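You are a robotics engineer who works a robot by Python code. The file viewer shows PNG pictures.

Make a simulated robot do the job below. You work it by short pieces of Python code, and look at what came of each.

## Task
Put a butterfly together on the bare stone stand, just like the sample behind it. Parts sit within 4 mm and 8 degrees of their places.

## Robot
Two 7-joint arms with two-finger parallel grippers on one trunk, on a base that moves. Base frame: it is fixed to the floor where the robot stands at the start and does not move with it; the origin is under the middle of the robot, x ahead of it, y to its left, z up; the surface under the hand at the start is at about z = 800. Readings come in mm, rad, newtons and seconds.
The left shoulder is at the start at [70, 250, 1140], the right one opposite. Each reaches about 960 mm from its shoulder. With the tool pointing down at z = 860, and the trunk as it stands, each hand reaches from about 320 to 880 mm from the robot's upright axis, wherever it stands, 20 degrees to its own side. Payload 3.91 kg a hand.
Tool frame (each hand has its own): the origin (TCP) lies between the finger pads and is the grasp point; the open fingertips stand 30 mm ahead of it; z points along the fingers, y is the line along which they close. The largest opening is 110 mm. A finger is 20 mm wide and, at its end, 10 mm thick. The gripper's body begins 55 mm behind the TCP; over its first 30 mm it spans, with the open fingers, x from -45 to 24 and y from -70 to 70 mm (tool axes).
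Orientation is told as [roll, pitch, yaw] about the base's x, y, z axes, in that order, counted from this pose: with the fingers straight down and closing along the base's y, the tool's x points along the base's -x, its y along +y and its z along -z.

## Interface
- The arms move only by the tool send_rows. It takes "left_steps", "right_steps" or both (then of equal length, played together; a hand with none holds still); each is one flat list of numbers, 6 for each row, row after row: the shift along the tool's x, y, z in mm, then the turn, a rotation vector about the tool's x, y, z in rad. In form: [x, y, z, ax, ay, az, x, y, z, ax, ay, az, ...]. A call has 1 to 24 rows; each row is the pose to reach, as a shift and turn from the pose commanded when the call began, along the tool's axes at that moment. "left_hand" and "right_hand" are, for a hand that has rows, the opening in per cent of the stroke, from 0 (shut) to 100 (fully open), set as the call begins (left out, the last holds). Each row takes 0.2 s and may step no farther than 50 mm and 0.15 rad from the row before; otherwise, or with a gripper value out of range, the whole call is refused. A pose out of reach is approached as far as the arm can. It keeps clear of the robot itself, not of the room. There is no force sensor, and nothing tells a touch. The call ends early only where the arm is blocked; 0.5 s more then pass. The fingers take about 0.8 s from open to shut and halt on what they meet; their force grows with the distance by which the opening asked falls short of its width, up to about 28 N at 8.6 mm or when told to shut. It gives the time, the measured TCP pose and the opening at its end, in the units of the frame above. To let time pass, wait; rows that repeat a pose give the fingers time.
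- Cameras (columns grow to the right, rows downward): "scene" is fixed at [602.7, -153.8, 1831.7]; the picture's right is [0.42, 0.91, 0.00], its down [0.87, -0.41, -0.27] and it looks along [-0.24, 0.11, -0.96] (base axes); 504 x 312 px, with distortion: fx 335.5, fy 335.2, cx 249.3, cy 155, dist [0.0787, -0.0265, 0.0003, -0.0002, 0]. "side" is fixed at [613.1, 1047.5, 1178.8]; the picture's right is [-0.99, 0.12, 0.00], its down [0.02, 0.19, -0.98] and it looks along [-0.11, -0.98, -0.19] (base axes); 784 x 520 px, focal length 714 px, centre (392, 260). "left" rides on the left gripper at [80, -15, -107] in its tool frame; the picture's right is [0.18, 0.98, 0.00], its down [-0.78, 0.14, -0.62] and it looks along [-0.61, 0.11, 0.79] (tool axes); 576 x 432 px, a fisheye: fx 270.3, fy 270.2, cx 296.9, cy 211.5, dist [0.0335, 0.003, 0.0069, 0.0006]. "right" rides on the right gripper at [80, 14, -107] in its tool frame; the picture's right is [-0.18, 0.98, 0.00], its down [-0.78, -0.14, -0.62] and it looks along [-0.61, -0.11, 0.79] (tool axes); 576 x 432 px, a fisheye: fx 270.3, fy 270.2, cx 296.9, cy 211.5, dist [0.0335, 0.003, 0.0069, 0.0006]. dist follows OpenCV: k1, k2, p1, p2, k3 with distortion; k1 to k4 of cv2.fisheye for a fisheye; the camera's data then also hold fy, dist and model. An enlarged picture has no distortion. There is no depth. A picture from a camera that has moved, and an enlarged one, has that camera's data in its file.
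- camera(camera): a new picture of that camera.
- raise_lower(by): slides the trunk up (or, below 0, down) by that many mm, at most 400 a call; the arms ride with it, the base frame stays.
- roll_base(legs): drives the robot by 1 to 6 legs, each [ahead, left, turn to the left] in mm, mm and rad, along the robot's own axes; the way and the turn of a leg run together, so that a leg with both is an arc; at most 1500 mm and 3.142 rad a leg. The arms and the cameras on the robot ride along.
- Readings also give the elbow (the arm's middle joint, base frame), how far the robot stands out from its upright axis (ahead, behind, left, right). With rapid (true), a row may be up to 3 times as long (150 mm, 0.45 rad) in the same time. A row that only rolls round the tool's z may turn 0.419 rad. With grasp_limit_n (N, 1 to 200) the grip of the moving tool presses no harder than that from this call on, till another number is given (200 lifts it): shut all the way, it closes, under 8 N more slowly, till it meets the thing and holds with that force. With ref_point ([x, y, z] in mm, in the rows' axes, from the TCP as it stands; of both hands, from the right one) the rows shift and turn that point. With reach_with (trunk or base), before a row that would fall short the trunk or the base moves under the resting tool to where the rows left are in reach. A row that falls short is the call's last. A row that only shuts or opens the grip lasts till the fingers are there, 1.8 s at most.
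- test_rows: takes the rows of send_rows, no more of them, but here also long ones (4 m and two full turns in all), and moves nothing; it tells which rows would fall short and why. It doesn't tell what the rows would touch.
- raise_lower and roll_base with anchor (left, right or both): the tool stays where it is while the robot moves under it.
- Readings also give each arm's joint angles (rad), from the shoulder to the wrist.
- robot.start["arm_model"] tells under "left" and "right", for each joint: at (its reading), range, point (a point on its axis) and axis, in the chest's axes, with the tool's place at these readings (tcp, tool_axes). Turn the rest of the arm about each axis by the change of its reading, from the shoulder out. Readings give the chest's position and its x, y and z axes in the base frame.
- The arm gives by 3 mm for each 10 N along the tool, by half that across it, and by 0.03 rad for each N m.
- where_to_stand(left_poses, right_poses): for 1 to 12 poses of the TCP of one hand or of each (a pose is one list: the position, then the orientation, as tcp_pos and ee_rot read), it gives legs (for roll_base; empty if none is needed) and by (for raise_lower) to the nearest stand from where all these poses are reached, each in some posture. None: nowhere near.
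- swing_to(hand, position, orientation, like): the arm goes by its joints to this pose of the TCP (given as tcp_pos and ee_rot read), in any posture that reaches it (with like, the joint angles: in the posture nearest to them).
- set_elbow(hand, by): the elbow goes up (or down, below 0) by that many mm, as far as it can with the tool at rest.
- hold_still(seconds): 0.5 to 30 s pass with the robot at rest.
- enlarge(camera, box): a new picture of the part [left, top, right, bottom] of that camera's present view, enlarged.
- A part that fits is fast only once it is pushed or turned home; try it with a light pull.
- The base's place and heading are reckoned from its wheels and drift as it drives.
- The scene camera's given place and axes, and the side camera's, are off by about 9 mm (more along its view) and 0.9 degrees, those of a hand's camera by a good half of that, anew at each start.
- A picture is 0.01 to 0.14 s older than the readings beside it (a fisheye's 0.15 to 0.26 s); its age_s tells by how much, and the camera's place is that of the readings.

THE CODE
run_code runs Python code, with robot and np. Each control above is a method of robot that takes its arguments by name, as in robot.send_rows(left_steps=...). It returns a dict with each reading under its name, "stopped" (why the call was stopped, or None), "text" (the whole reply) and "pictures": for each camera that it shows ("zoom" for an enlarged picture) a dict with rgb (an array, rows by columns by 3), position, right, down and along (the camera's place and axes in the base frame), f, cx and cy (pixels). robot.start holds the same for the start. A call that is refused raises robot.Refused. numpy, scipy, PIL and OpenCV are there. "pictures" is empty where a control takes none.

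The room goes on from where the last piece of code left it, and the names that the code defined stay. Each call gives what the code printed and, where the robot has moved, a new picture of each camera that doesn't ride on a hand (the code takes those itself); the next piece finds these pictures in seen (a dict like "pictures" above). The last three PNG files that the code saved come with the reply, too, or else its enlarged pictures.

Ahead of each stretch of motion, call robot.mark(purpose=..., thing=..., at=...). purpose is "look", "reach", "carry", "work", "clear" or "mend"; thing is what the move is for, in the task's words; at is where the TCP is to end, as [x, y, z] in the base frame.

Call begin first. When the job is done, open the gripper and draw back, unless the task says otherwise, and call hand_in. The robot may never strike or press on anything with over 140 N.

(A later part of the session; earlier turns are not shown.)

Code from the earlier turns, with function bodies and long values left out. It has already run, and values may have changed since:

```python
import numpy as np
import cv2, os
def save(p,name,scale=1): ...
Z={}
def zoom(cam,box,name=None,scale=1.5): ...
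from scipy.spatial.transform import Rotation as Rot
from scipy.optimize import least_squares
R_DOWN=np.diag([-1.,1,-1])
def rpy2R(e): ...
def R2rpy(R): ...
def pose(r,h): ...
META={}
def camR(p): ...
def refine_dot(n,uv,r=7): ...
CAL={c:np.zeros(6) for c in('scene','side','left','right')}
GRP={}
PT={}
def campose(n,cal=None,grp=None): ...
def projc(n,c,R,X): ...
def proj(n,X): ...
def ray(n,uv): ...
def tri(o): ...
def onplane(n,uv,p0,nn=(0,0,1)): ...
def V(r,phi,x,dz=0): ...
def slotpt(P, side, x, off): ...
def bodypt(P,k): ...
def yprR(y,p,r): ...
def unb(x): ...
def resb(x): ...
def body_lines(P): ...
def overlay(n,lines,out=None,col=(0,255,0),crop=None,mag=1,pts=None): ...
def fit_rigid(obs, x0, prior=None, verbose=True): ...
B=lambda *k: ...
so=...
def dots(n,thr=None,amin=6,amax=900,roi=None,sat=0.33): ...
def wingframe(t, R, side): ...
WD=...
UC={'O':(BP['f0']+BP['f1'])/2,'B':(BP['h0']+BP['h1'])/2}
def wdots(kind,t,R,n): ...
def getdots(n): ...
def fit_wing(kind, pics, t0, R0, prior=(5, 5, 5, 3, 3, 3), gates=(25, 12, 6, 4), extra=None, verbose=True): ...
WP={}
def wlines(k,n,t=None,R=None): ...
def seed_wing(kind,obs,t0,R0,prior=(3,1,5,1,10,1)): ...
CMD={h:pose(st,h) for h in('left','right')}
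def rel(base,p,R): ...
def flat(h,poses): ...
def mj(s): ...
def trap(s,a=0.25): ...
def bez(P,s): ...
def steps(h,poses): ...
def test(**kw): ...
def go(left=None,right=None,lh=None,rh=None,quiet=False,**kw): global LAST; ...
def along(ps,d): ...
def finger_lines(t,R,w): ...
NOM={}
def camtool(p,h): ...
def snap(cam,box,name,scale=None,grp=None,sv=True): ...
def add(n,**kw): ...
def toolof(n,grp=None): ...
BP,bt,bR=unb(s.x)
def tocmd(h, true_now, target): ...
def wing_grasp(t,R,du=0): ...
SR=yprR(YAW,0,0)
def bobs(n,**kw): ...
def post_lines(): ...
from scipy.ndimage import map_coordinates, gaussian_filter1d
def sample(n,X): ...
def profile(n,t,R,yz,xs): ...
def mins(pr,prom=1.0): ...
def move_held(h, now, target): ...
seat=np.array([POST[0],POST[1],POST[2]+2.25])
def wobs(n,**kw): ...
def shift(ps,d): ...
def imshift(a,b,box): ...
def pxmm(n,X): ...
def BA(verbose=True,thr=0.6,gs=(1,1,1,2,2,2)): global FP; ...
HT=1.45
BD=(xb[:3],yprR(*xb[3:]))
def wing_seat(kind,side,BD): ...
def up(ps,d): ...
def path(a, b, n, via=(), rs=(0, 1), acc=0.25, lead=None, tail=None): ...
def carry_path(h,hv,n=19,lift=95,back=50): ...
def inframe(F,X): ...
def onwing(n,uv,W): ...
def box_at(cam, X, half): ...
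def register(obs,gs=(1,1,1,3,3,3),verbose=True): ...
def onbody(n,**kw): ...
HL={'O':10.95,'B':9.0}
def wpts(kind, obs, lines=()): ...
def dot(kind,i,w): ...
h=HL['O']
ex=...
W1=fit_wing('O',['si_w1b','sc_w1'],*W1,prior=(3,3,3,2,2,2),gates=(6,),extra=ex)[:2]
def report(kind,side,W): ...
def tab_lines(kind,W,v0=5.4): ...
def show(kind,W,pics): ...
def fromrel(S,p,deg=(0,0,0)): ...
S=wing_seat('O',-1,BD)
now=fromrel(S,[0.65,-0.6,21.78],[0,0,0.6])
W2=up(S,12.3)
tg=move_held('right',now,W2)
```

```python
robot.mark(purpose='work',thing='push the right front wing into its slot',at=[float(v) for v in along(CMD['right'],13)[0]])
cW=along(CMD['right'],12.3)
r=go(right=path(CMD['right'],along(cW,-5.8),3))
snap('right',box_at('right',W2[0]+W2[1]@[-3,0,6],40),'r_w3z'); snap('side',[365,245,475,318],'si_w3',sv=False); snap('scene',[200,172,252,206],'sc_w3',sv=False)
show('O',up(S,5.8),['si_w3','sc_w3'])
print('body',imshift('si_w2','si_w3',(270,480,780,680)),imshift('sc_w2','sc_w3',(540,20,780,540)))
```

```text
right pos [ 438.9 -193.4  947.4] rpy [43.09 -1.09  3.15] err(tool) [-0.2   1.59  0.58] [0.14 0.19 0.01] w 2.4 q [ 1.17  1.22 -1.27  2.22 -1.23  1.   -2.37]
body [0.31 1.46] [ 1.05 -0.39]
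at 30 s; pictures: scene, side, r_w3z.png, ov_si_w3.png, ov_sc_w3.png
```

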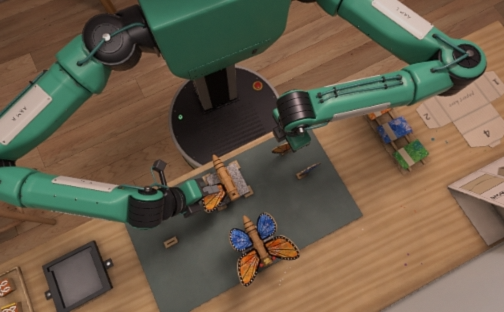

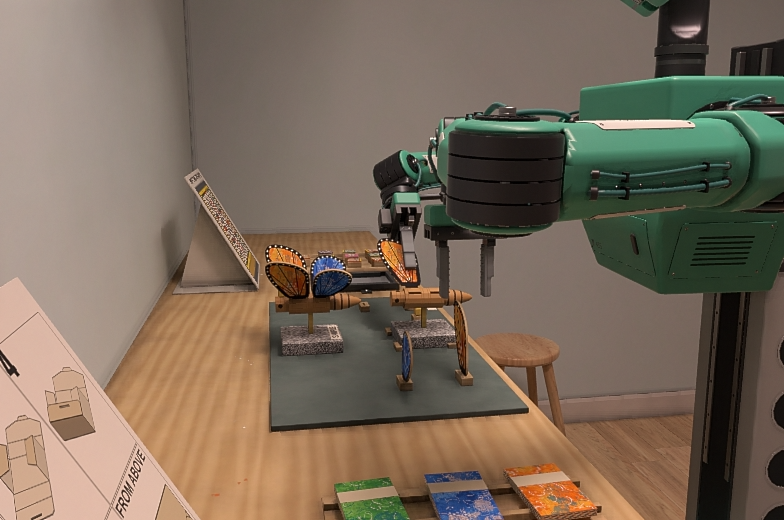

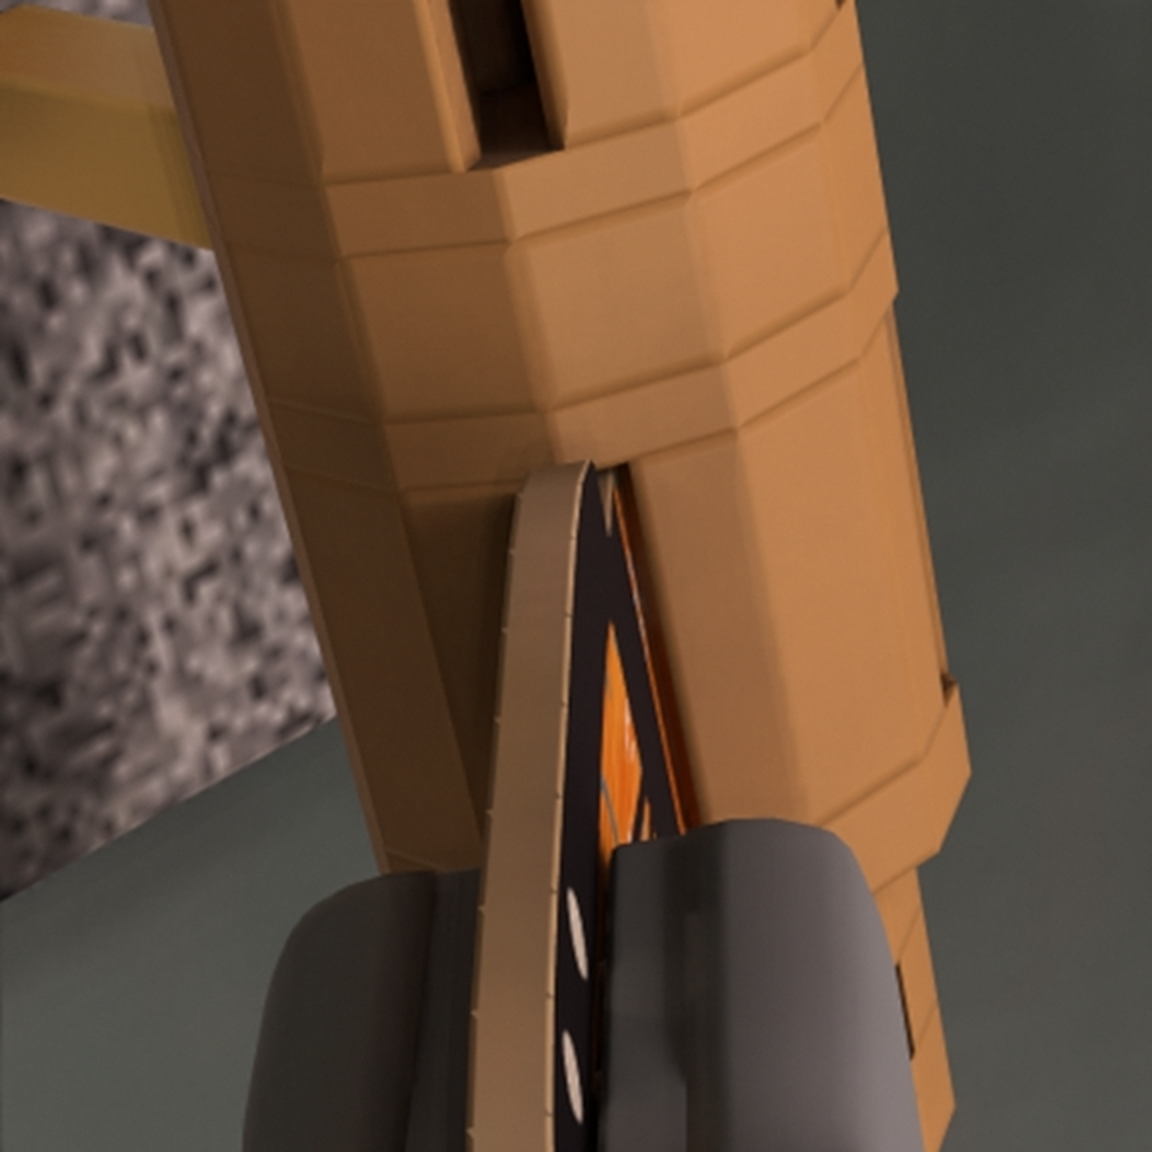

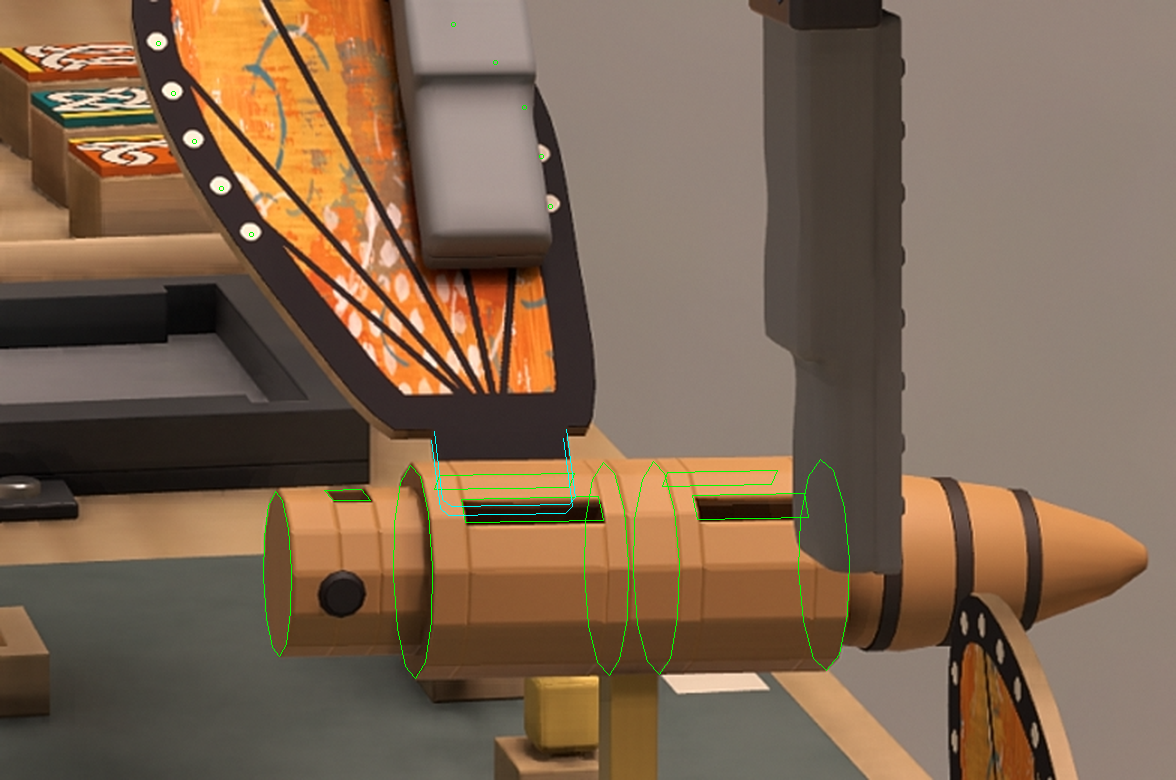

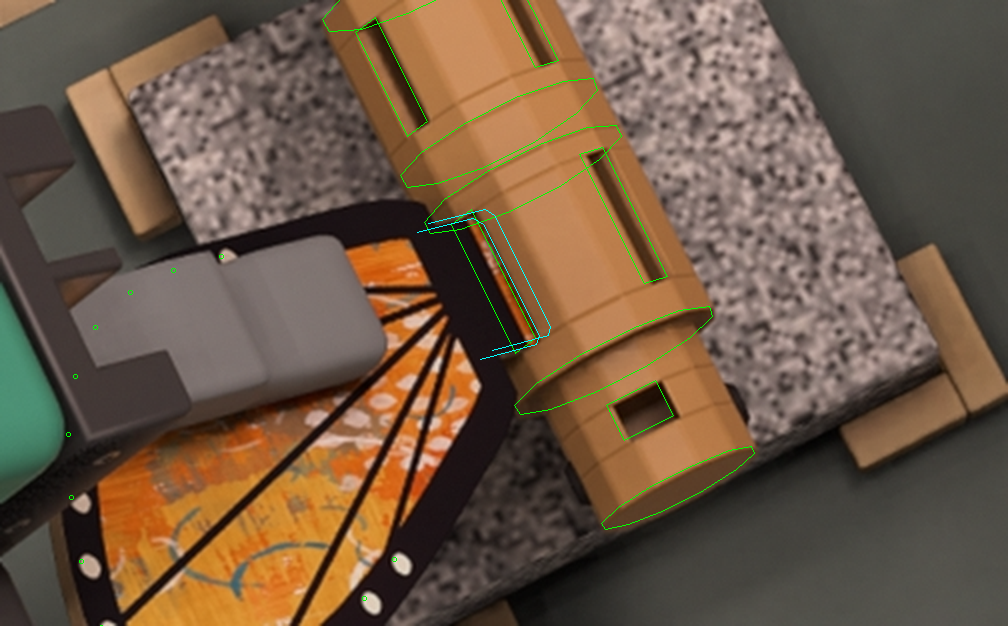

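```python
r=go(right=path(CMD['right'],along(cW,3.0),4))
snap('side',[365,245,475,318],'si_w4',sv=False); snap('scene',[200,172,252,206],'sc_w4',sv=False);snap('right',box_at('right',S[0]+S[1]@[-3,0,18],40),'r_w4z')
show('O',S,['si_w4','sc_w4'])
print('body',imshift('si_w2','si_w4',(270,480,780,680)),imshift('sc_w2','sc_w4',(540,20,780,540)),'stone',imshift('sc_w2','sc_w4',(700,20,900,340)))
```

```text
right pos [ 439.4 -190.   942.2] rpy [43.2  -1.2   2.92] err(tool) [-0.77  0.48 -2.11] [ 0.03 -0.05  0.1 ] w 2.4 q [ 1.16  1.2  -1.28  2.22 -1.25  0.98 -2.36]
body [-2.08  3.45] [2.76 0.74] stone [ 0.17 -0.  ]
at 31 s; pictures: scene, side, r_w4z.png, ov_si_w4.png, ov_sc_w4.png
```

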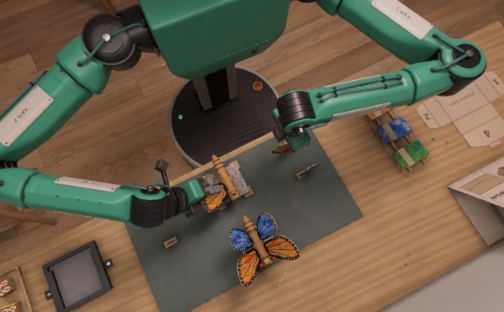

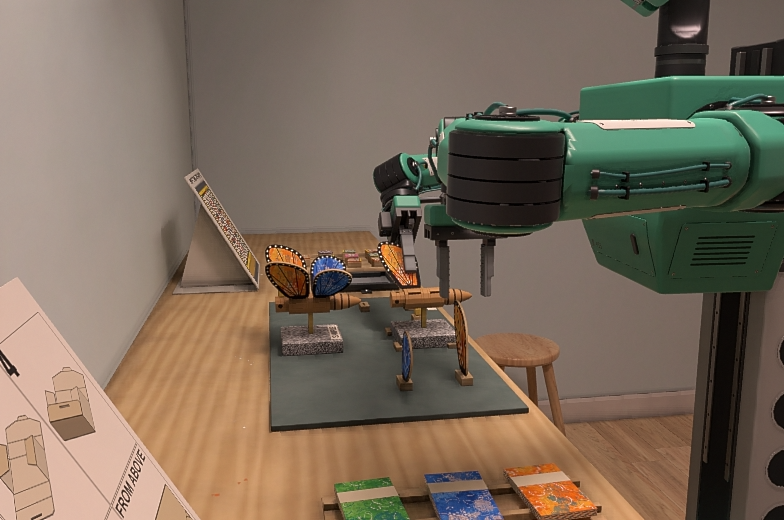

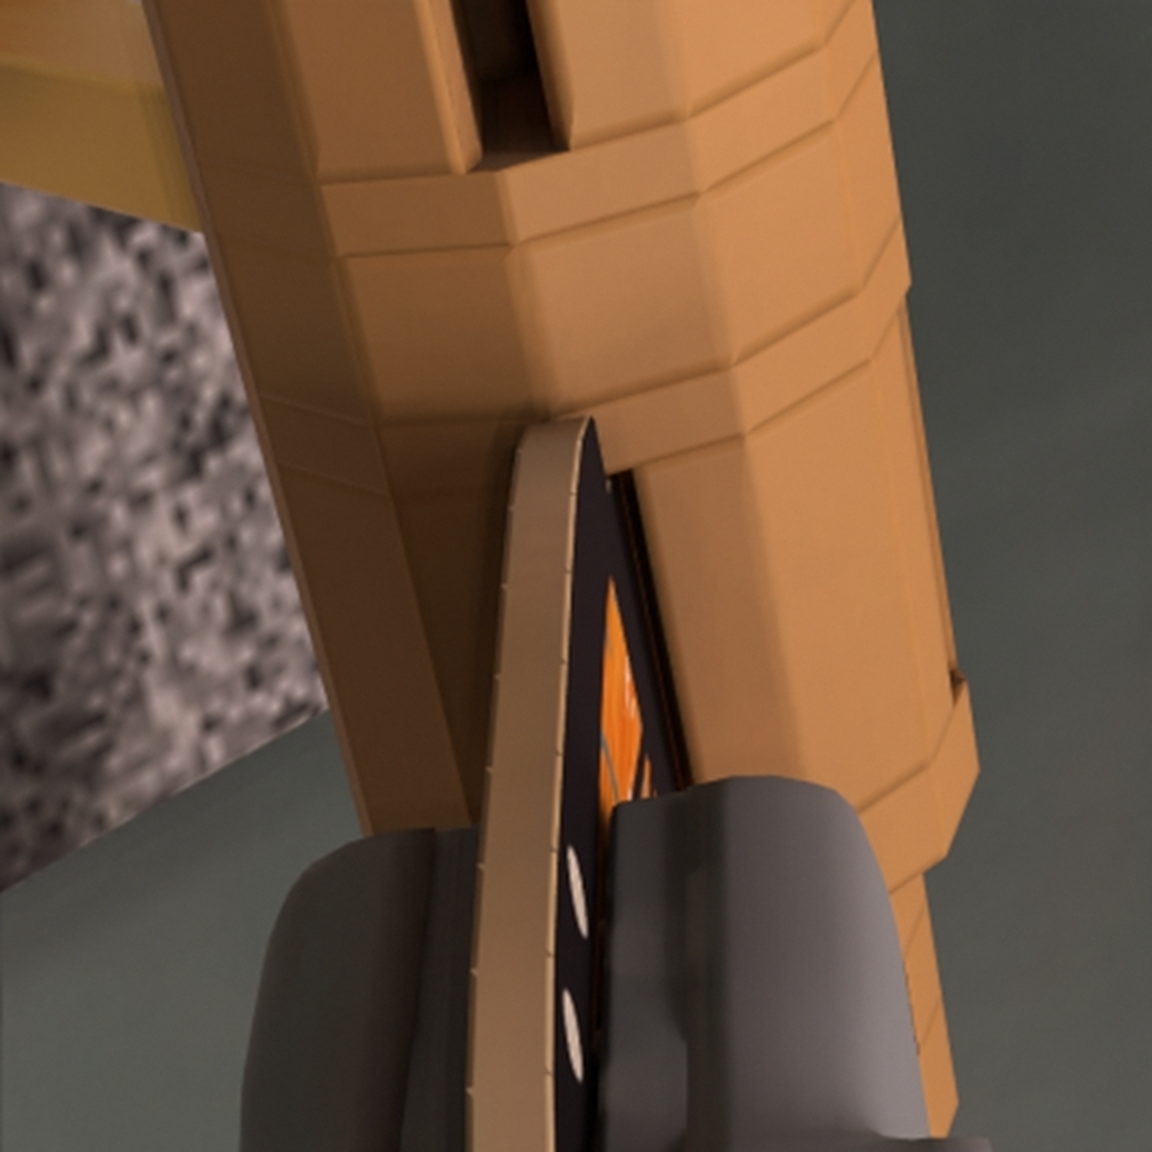

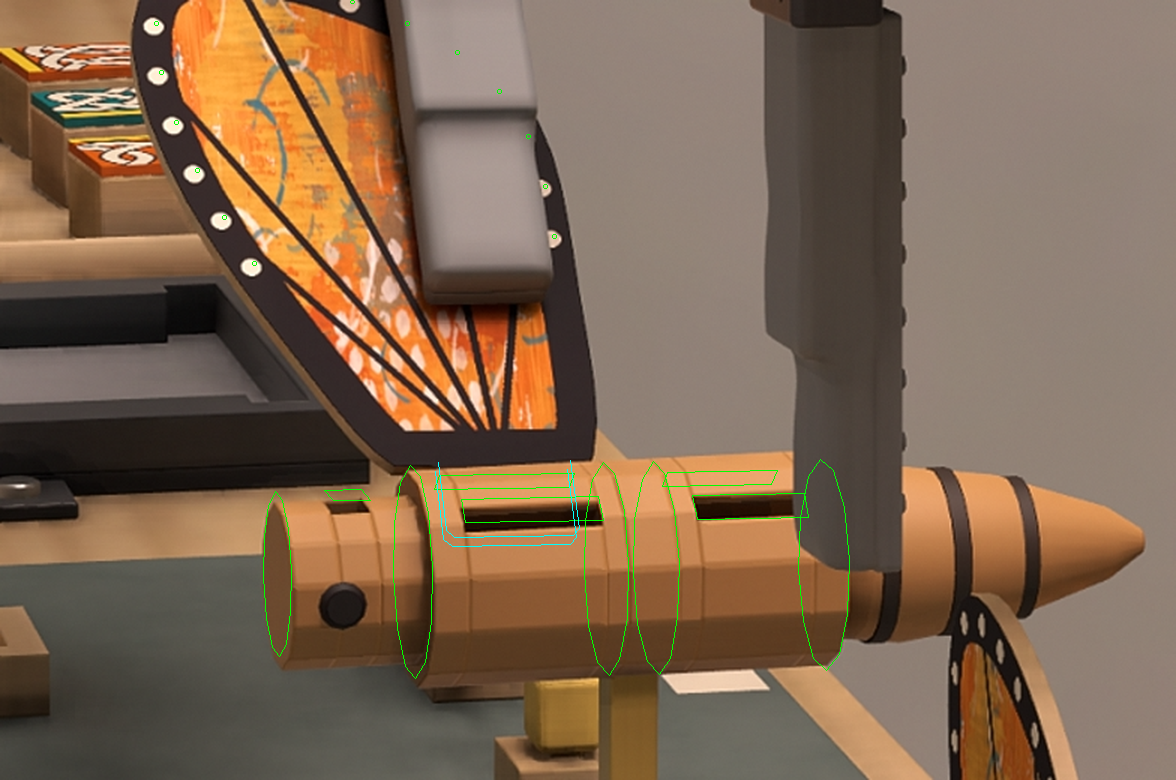

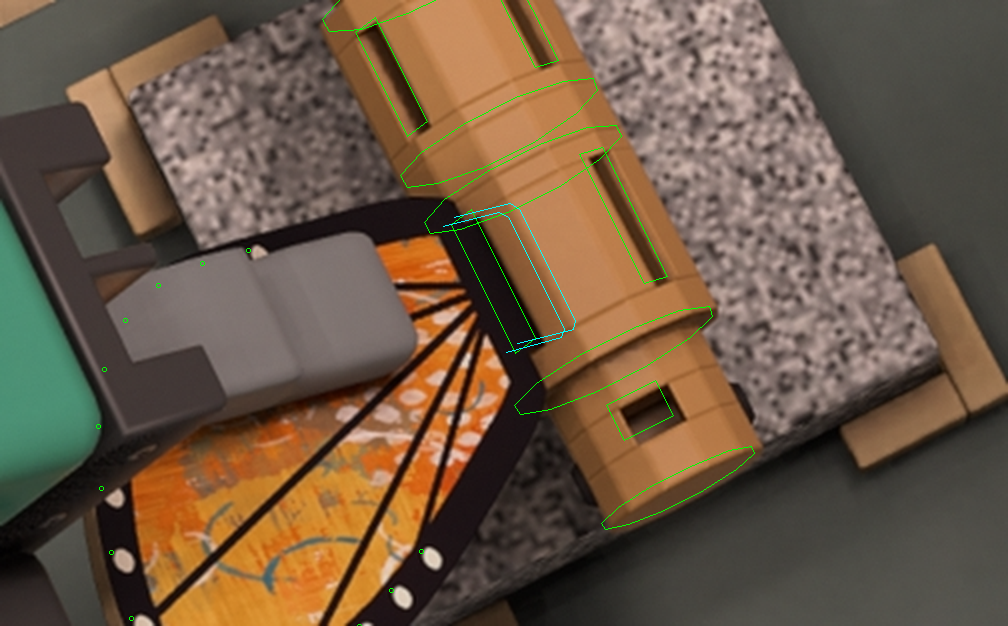

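```python
from scipy.ndimage import gaussian_filter
HP={}
def hp(n,mm=0.45):
    key=(n,mm)
    if key not in HP or HP[key][0] is not Z[n]:
        k=pxmm(n,seat)/META[n]['s']; g=np.log(Z[n]['rgb'].astype(float).mean(2)+12)
        HP[key]=(Z[n],gaussian_filter(g,mm*k)-gaussian_filter(g,4*mm*k))
    return HP[key][1]
def samp(n,X,mm):
    q=proj(n,X)/META[n]['s']-.5; return map_coordinates(hp(n,mm),[q[:,1],q[:,0]],order=1,mode='constant',cval=np.nan)
def surf(phis,xr,step=0.4):
    P=[]
    for ph in phis:
        for (x0,x1,r_) in((max(xr[0],BP['xt0']-.6),min(xr[1],BP['xt1']+.6),BP['r']),(BP['xt1']+3,min(xr[1],BP['xh']+.6),BP['rh'])):
            for f in np.linspace(0,1,16,endpoint=False):
                a=V(r_,ph-15,0)*(1-f)+V(r_,ph+15,0)*f
                for x in np.arange(x0,x1,step): P.append(a+[x,0,0])
    return np.array(P)
BD0=(BD[0].copy(),BD[1].copy())
def track_body(pairs,start,verbose=True):
    # pairs: (reference pic, new pic, surface points)
    x=np.zeros(6)
    def T(x): return start[0]+x[:3],Rot.from_rotvec(np.radians(x[3:])).as_matrix()@start[1]
    for mm in(1.0,0.4):
        refs=[samp(a,BD0[0]+P@BD0[1].T,mm) for a,b,P in pairs]
        def r(x):
            t,R=T(x); return np.nan_to_num(np.concatenate([samp(b,t+P@R.T,mm)-f for (a,b,P),f in zip(pairs,refs)]))
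        x=least_squares(r,x,loss='cauchy',f_scale=0.03,diff_step=None,x_scale=0.3,max_nfev=30).x
    t,R=T(x)
    if verbose: print('body',t,Rot.from_matrix(R).as_euler('ZYX',degrees=True))
    return t,R
SP_side=surf([0,30,60,90,120],(-20,60)); SP_top=surf([-30,0,30,60],(-40,60))
BD=track_body([('si_b1','si_w4',SP_side),('sc_b1','sc_w4',SP_top)],BD)
W4=fit_wing('O',['si_w4','sc_w4'],*fromrel(S,[0,0,-1]),prior=(2,2,2,.3,.3,.3),gates=(14,6))[:2]
report('O',-1,W4)
show('O',W4,['si_w4','sc_w4'])
r=go(right=path(CMD['right'],along(cW,-1.2),2))
snap('side',[365,245,475,318],'si_w5',sv=False); snap('scene',[200,172,252,206],'sc_w5',sv=False)
BD5=track_body([('si_b1','si_w5',SP_side),('sc_b1','sc_w5',SP_top)],BD)
W5=fit_wing('O',['si_w5','sc_w5'],*fromrel(S,[0,0,0.6]),prior=(2,2,2,.3,.3,.3),gates=(14,6))[:2]
BD=BD5; report('O',-1,W5); show('O',W5,['si_w5'])
```

```text
body [ 417.86 -136.01  882.08] [ 4.42  0.43 -0.33]
O t [ 437.51 -134.04  882.12] ypr [ 3.44 -1.7  43.26] dx [ 1.    0.36 -0.03 -0.1  -0.06  0.17]
    si_w4 8 mean [-0.36  0.01] rms 0.67
    sc_w4 5 mean [-0.   -1.75] rms 4.42
origin [ 0.8   0.46 -0.16] deg [ 1.57 -2.23  0.72] tip corners [array([-10.35,   0.18,   4.8 ]), array([11.53,  0.45,  5.66])]
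right pos [ 438.2 -189.8  941.8] rpy [43.26 -1.15  3.09] err(tool) [0.42 0.41 2.54] [-0.03  0.11  0.01] w 2.4 q [ 1.16  1.21 -1.28  2.22 -1.25  0.99 -2.37]
body [ 417.79 -136.18  882.09] [ 4.01 -1.05  1.22]
O t [ 437.08 -135.05  882.92] ypr [ 3.41 -1.67 43.3 ] dx [ 0.53  0.2  -0.37 -0.05 -0.06  0.12]
    si_w5 7 mean [-0.45 -0.26] rms 1.38
    sc_w5 5 mean [-0.07 -1.94] rms 4.46
origin [0.39 0.17 0.5 ] deg [ 0.07 -0.86 -0.01] tip corners [array([-10.64,   0.16,   5.73]), array([11.26,  0.16,  6.07])]
at 32 s; pictures: scene, side, ov_si_w4.png, ov_sc_w4.png, ov_si_w5.png
```

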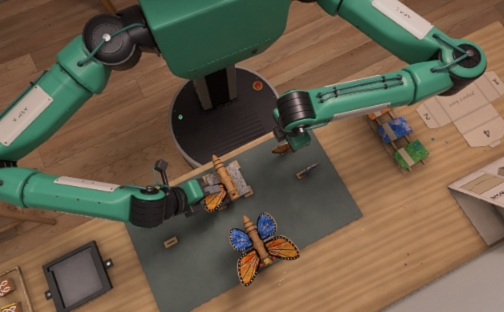

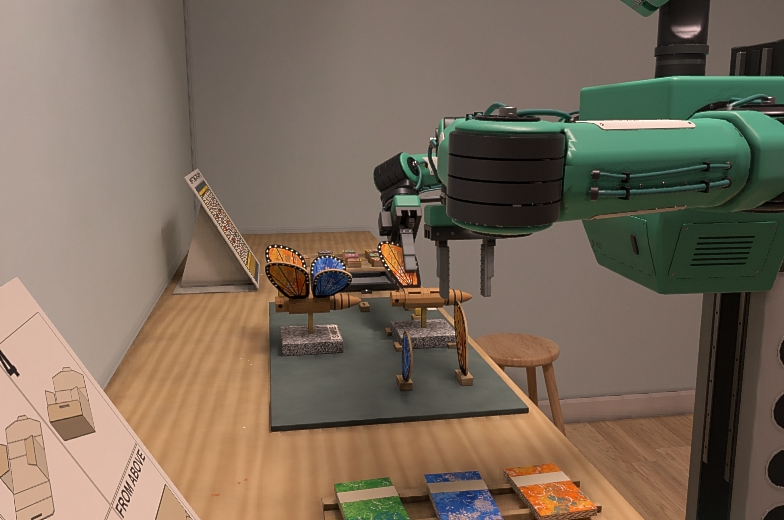

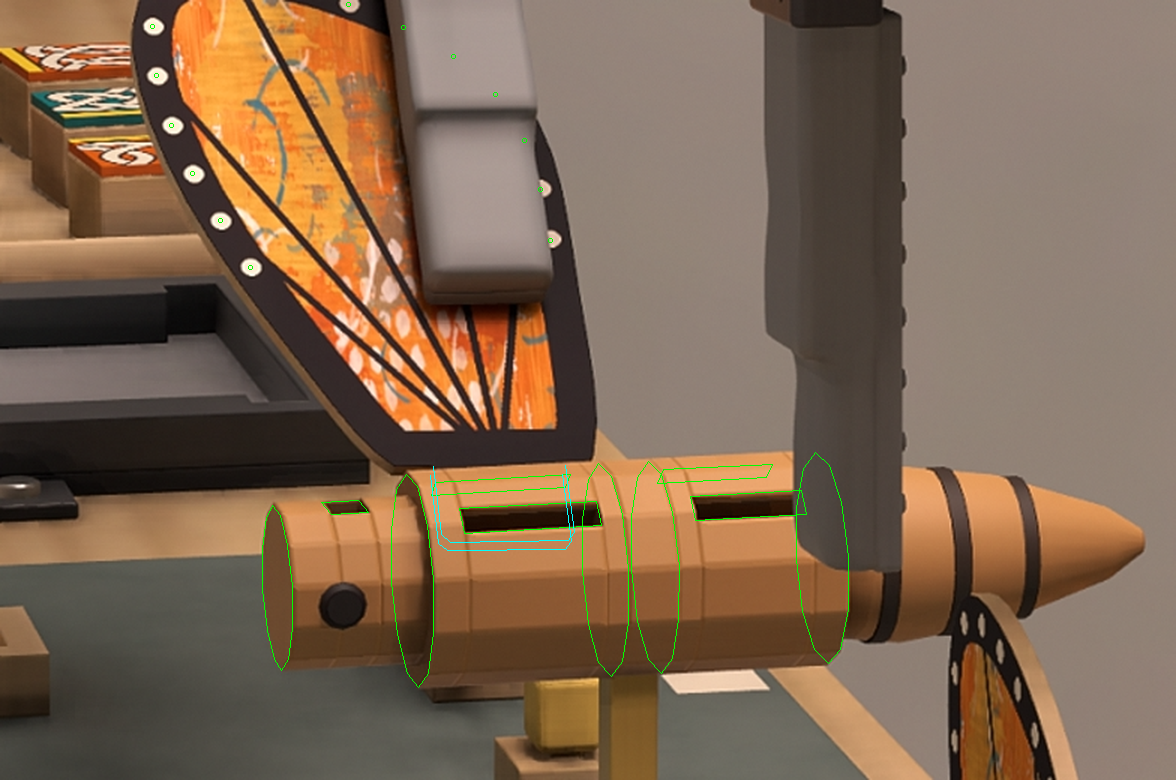

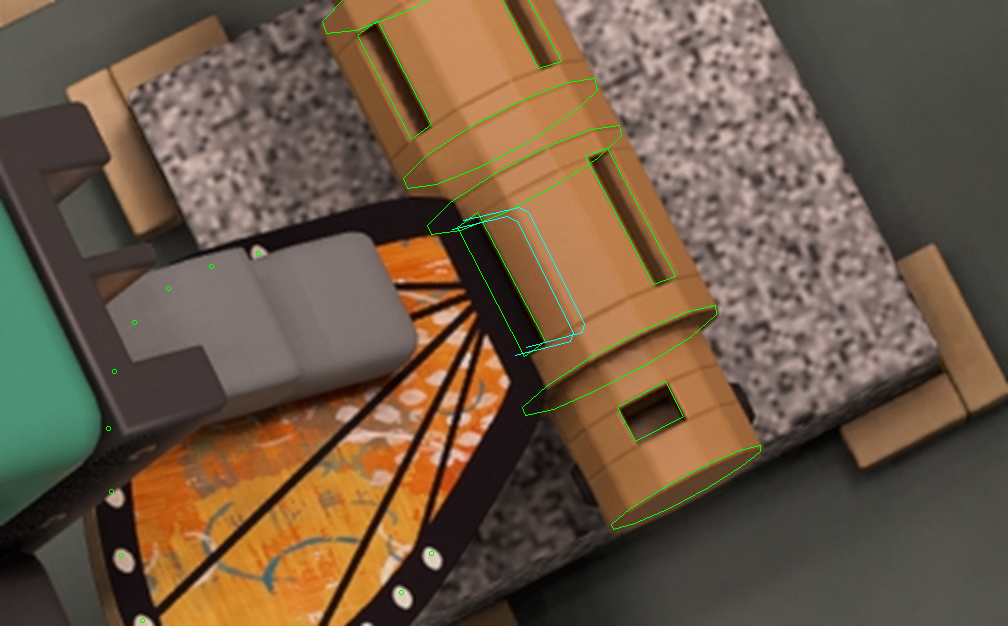

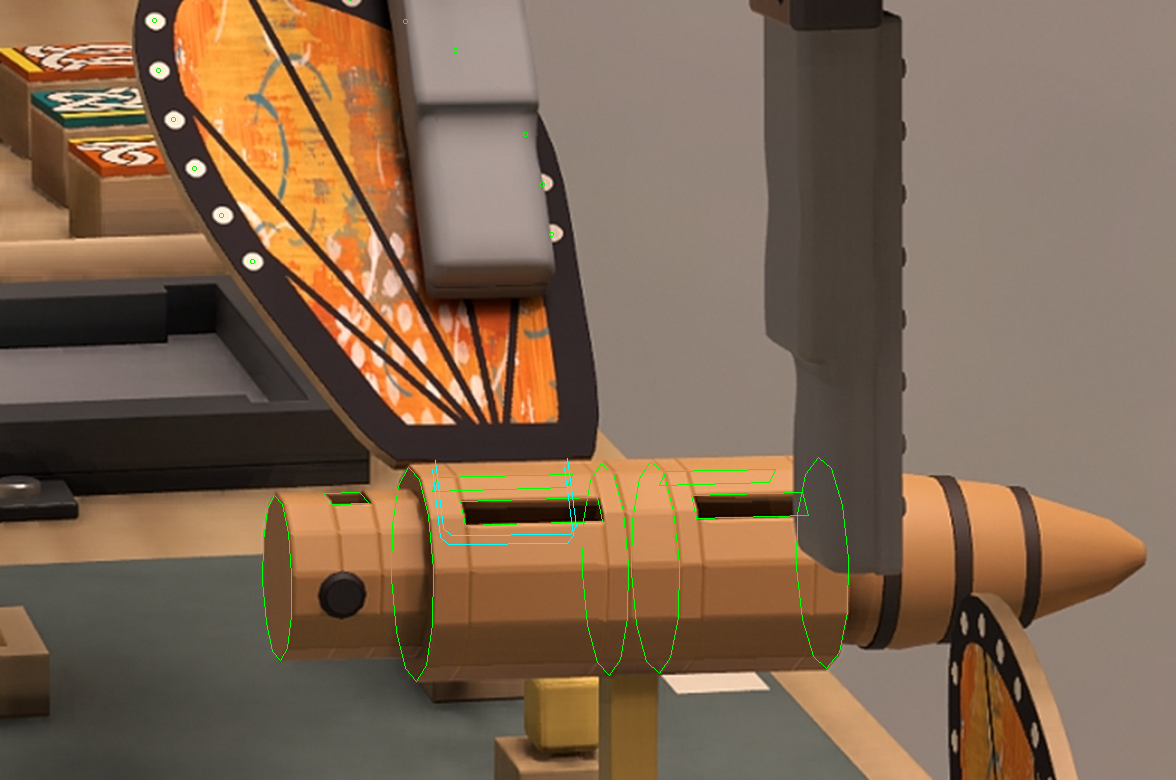

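```python
AN=np.mean([PT['AN'+c] for c in 'abcd'],0); print('holder',AN,[PT['AN'+c] for c in 'abcd'],'balls',PT['ballL'],PT['ballR'],(PT['ballL']+PT['ballR'])/2)
rodL=tri({'r_an0':(623,590),'l_h1b':(263,603),'r_wings':(868,290)}); rodR=tri({'r_an0':(660,682),'l_h1b':(319,616),'r_wings':(833,299)}); print('rod feet',rodL,rodR)
def box_lines(F,lo,hi,col=(0,255,255)):
    c=lambda i,j,k:[(lo,hi)[i][0],(lo,hi)[j][1],(lo,hi)[k][2]]
    L=[[c(0,0,k),c(1,0,k),c(1,1,k),c(0,1,k),c(0,0,k)] for k in(0,1)]+[[c(i,j,0),c(i,j,1)] for i in(0,1) for j in(0,1)]
    return [(F[0]+np.array(l,float)@F[1].T,col) for l in L]
AF=(np.array([*((rodL+rodR)/2)[:2],AN[2]]),SR)
L=box_lines(AF,(-5.5,-6,1.3),(5.5,6,(rodL[2]+rodR[2])/2-AN[2]))
for n in('r_an0','si_an0'): overlay(n,L)
xs=fit_rigid(so,[615,-126,885,3.3,0,0],[50,50,50,3,.2,.2],verbose=False); sR=yprR(*xs[3:]); st_=xs[:3]
SF=(st_+sR@[46.6,0,BP['rh']*np.cos(np.radians(15))],sR)
overlay('si_sbody',box_lines(SF,(-5.5,-6,1.3),(5.5,6,(rodL[2]+rodR[2])/2-AN[2])))
for uv in[(526,554),(659,482)]: print(inframe(SF,onplane('sc_sbody',uv,SF[0][2]+PT['ballL'][2]-AN[2])))
```

```text
holder [ 410.87 -257.37  818.35] [array([ 401.44, -269.17,  818.37]), array([ 400.07, -246.74,  818.4 ]), array([ 420.27, -245.58,  818.26]), array([ 421.71, -268.  ,  818.37])] balls [ 409.8  -239.43  861.04] [ 411.91 -275.45  861.04] [ 410.85 -257.44  861.04]
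rod feet [ 410.82 -254.13  833.28] [ 411.17 -260.58  833.63]
[  0.29 -17.41  42.68]
[ 0.2  18.66 42.7 ]
at 32 s; pictures: ov_r_an0.png, ov_si_an0.png, ov_si_sbody.png
```

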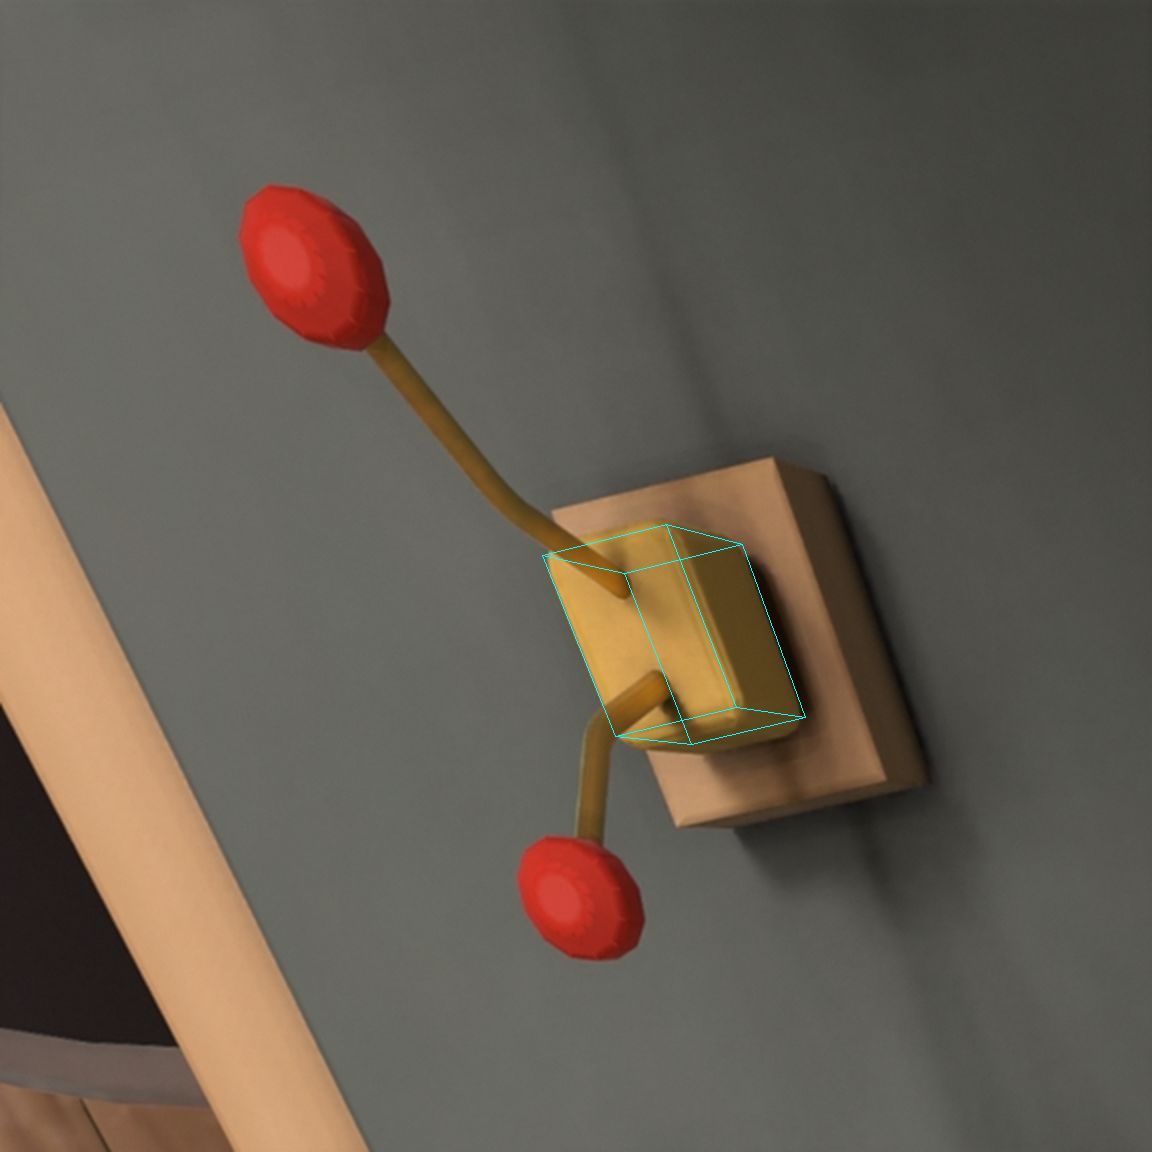

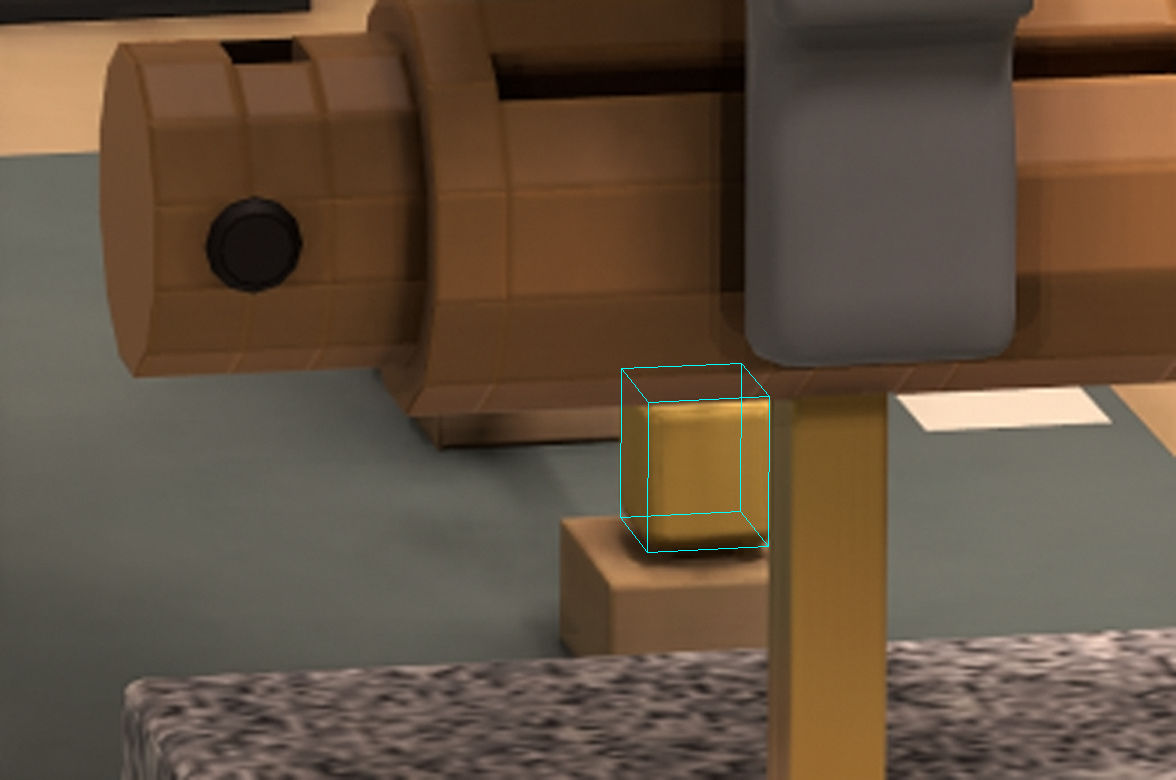

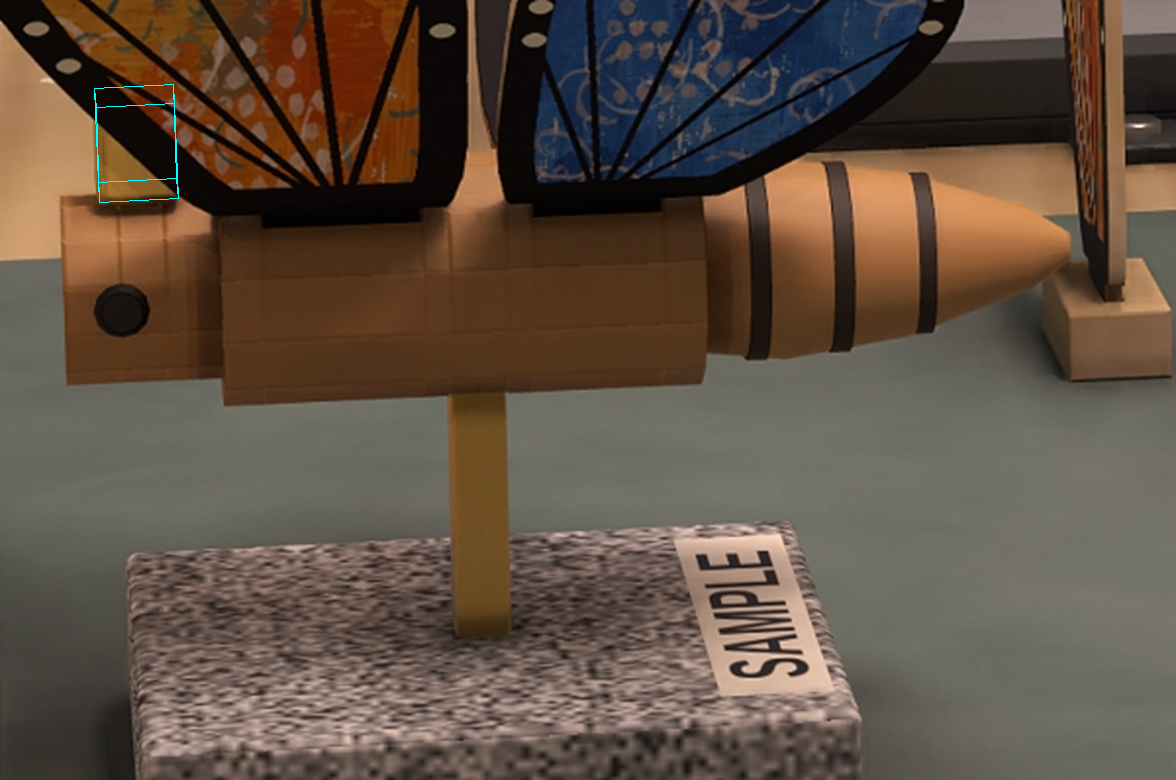

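```python
OUT={'O':np.array([(4,19.5),(2.3,40),(2.5,62),(3,73),(5,84),(9,93),(16,102),(25,108),(35,113),(44,116.5),(54,118.5),(65,117),(72,107),(72.5,95),(68,75),(60,56),(50,37),(37,19.5)]),
'B':np.array([(-35,19.5),(-52,34),(-62,48),(-65.5,59),(-65.5,67),(-63,76),(-57,83),(-43,91.5),(-34,93.2),(-25,92.5),(-17,89.5),(-10,83.5),(-6,76),(-3.5,60),(-3.3,40),(-5,19.5)])}
from matplotlib.path import Path as MP
```

```text
Traceback (most recent call last):
  File "code49", line 4, in <module>
    from matplotlib.path import Path as MP
ModuleNotFoundError: No module named 'matplotlib'
at 32 s; pictures: none, as the robot has not moved
```

```python
def wing_cloud(kind,W):
    poly=OUT[kind].astype(np.float32); g=[(u,v) for u in np.arange(-70,76,3.) for v in np.arange(19,122,3.) if cv2.pointPolygonTest(poly,(float(u),float(v)),False)>=0]
    for a,b in zip(poly,np.roll(poly,-1,0)): g+=[a+(b-a)*f for f in np.linspace(0,1,6)]
    g=np.array(g); return W[0]+np.c_[g[:,0]-UC[kind]+.55,np.zeros(len(g)),g[:,1]]@W[1].T
def hand_boxes(h,w):
    sy=-1 if h=='left' else 1; b={}
    for s in(1,-1):
        b['tip%d'%s]=((-10,min(s*w/2,s*(w/2+10)),5),(10,max(s*w/2,s*(w/2+10)),30))
        b['fing%d'%s]=((-11,min(s*w/2,s*(w/2+17)),-55),(11,max(s*w/2,s*(w/2+17)),5))
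    b['body']=((-45,-72,-130),(24,72,-55)); b['wrist']=((-50,-50,-260),(50,50,-130)); b['cam']=((64,sy*18-21,-142),(110,sy*18+21,-94))
    return b
def clearance(h,ps,w,cloud,skip=()):
    q=(cloud-ps[0])@ps[1]; out={}
    for k,(lo,hi) in hand_boxes(h,w).items():
        if k[:3] in skip or k[:4] in skip: continue
        d=np.maximum(np.maximum(np.array(lo)-q,q-np.array(hi)),0); out[k]=np.linalg.norm(d,axis=1).min()
    k=min(out,key=out.get); return k,round(float(out[k]),1)
def sagged(kind,side,BD,deg=4):
    S_=wing_seat(kind,side,BD); p=S_[0]+S_[1]@[0,0,11]; R=S_[1]@Rot.from_rotvec(np.radians([-side*deg,0,0])).as_matrix(); return p-R@[0,0,11],R
AF=(np.array([*(((PT['ballL']+PT['ballR'])/2+AN)/2)[:2],AN[2]]),SR)
def ant_grasp(F):
    R=F[1]@Rot.from_rotvec([np.radians(5),0,0]).as_matrix()@yprR(-90,0,0)@R_DOWN
    return F[0]+F[1]@[0,1.0,7]-30*R[:,2],R
gA=ant_grasp(AF); print(gA[0],np.degrees(R2rpy(gA[1])))
cloud=np.r_[wing_cloud('O',sagged('O',-1,BD)),wing_cloud('O',sagged('O',-1,BD,0)),wing_cloud('B',WP['RB'])]
a=along(cW,1.5); hA=along(gA,-52)
P=path(a,hA,20,via=[along(a,-100)[0],[415,-268,1020]],rs=(0.3,0.97),acc=0.2,lead=-a[1][:,2]*55,tail=gA[1][:,2]*25)
print(steps('right',P))
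for p in P: print(p[0],clearance('right',p,28,cloud))
print([clearance('right',along(gA,-d),28,cloud) for d in(40,20,0)])
SA=(BD[0]+BD[1]@[47,0,12.8],BD[1]); print([clearance('right',along(ant_grasp(SA),-d),w,cloud) for d,w in((20,11),(0,11),(0,22))])
r=test(right=P+[gA,along(gA,-100),along(ant_grasp(SA),-30),ant_grasp(SA)])
```

```text
[ 410.96 -259.02  855.23] [  0.    5.  -86.5]
(np.float64(12.34451865829176), 0.15285215367563254)
[ 438.67 -191.03  942.53] ('fing-1', 7.0)
[ 438.77 -194.2   945.91] ('fing-1', 7.0)
[ 438.93 -199.48  951.53] ('fing-1', 7.0)
[ 439.15 -206.88  959.39] ('fing-1', 7.0)
[ 439.4  -215.33  968.39] ('tip-1', 7.0)
[ 439.66 -223.78  977.38] ('tip-1', 7.0)
[ 439.71 -232.26  986.35] ('tip-1', 8.4)
[ 438.34 -240.96  994.98] ('tip1', 17.6)
[ 434.53 -250.24 1002.07] ('tip1', 25.6)
[ 427.07 -259.27 1001.84] ('tip1', 30.8)
[ 420.95 -263.5   992.19] ('tip1', 28.6)
[ 417.25 -265.14  980.55] ('tip1', 26.3)
[ 414.8  -265.83  968.48] ('tip1', 25.1)
[ 413.14 -266.03  956.25] ('fing1', 30.9)
[ 412.04 -265.96  943.95] ('fing1', 32.0)
[ 411.37 -265.69  931.63] ('body', 36.2)
[ 411.31 -264.75  920.87] ('body', 25.4)
[ 411.27 -264.08  913.19] ('body', 21.1)
[ 411.25 -263.67  908.57] ('body', 21.6)
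[ 411.24 -263.54  907.04] ('body', 21.6)
[('body', 21.6), ('cam', 13.9), ('cam', 0.8)]
[('tip-1', 18.1), ('tip-1', 6.0), ('tip-1', 6.0)]
every row is in reach
at 32 s; pictures: scene, side
```

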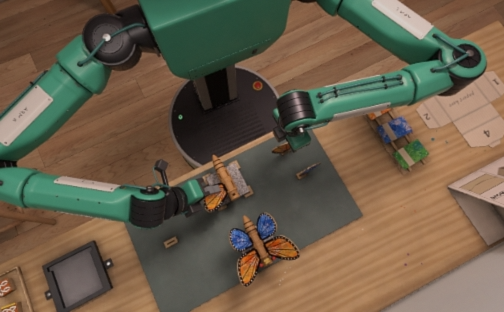

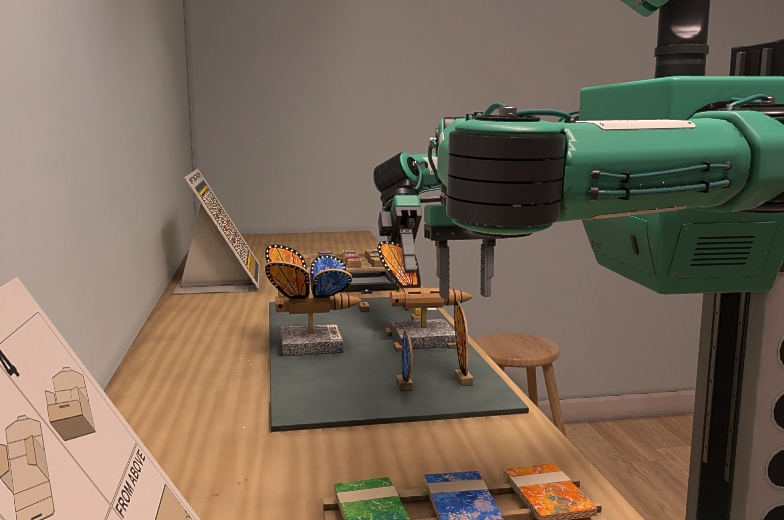

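```python
r=go(right=path(CMD['right'],along(cW,2.5),2))
a=along(cW,0.8)
P=[a,a]+path(a,hA,21,via=[along(a,-100)[0],[415,-268,1020]],rs=(0.28,0.98),acc=0.2,lead=-a[1][:,2]*55,tail=gA[1][:,2]*25)
print(steps('right',P))
robot.mark(purpose='clear',thing='right front wing',at=[float(v) for v in hA[0]])
r=go(right=P,rh=24)
snap('side',[355,195,475,320],'si_a1'); snap('scene',[165,150,265,220],'sc_a1'); snap('right',[200,60,400,240],'r_a1')
```

```text
right pos [ 440.  -188.3  941.6] rpy [43.26 -1.26  3.04] err(tool) [-1.45  1.27 -0.02] [-0.03 -0.02 -0.03] w 2.4 q [ 1.16  1.21 -1.28  2.22 -1.25  0.99 -2.36]
(np.float64(11.753020418256183), 0.13933461627574673)
right pos [ 411.6 -262.1  906.8] rpy [  0.29   5.04 -86.57] err(tool) [1.39 0.45 0.36] [-0.29  0.04  0.07] w 26.3 q [ 1.32  1.16 -1.42  2.33 -1.66  1.5  -0.47]
at 37 s; pictures: scene, side, si_a1.png, sc_a1.png, r_a1.png
```

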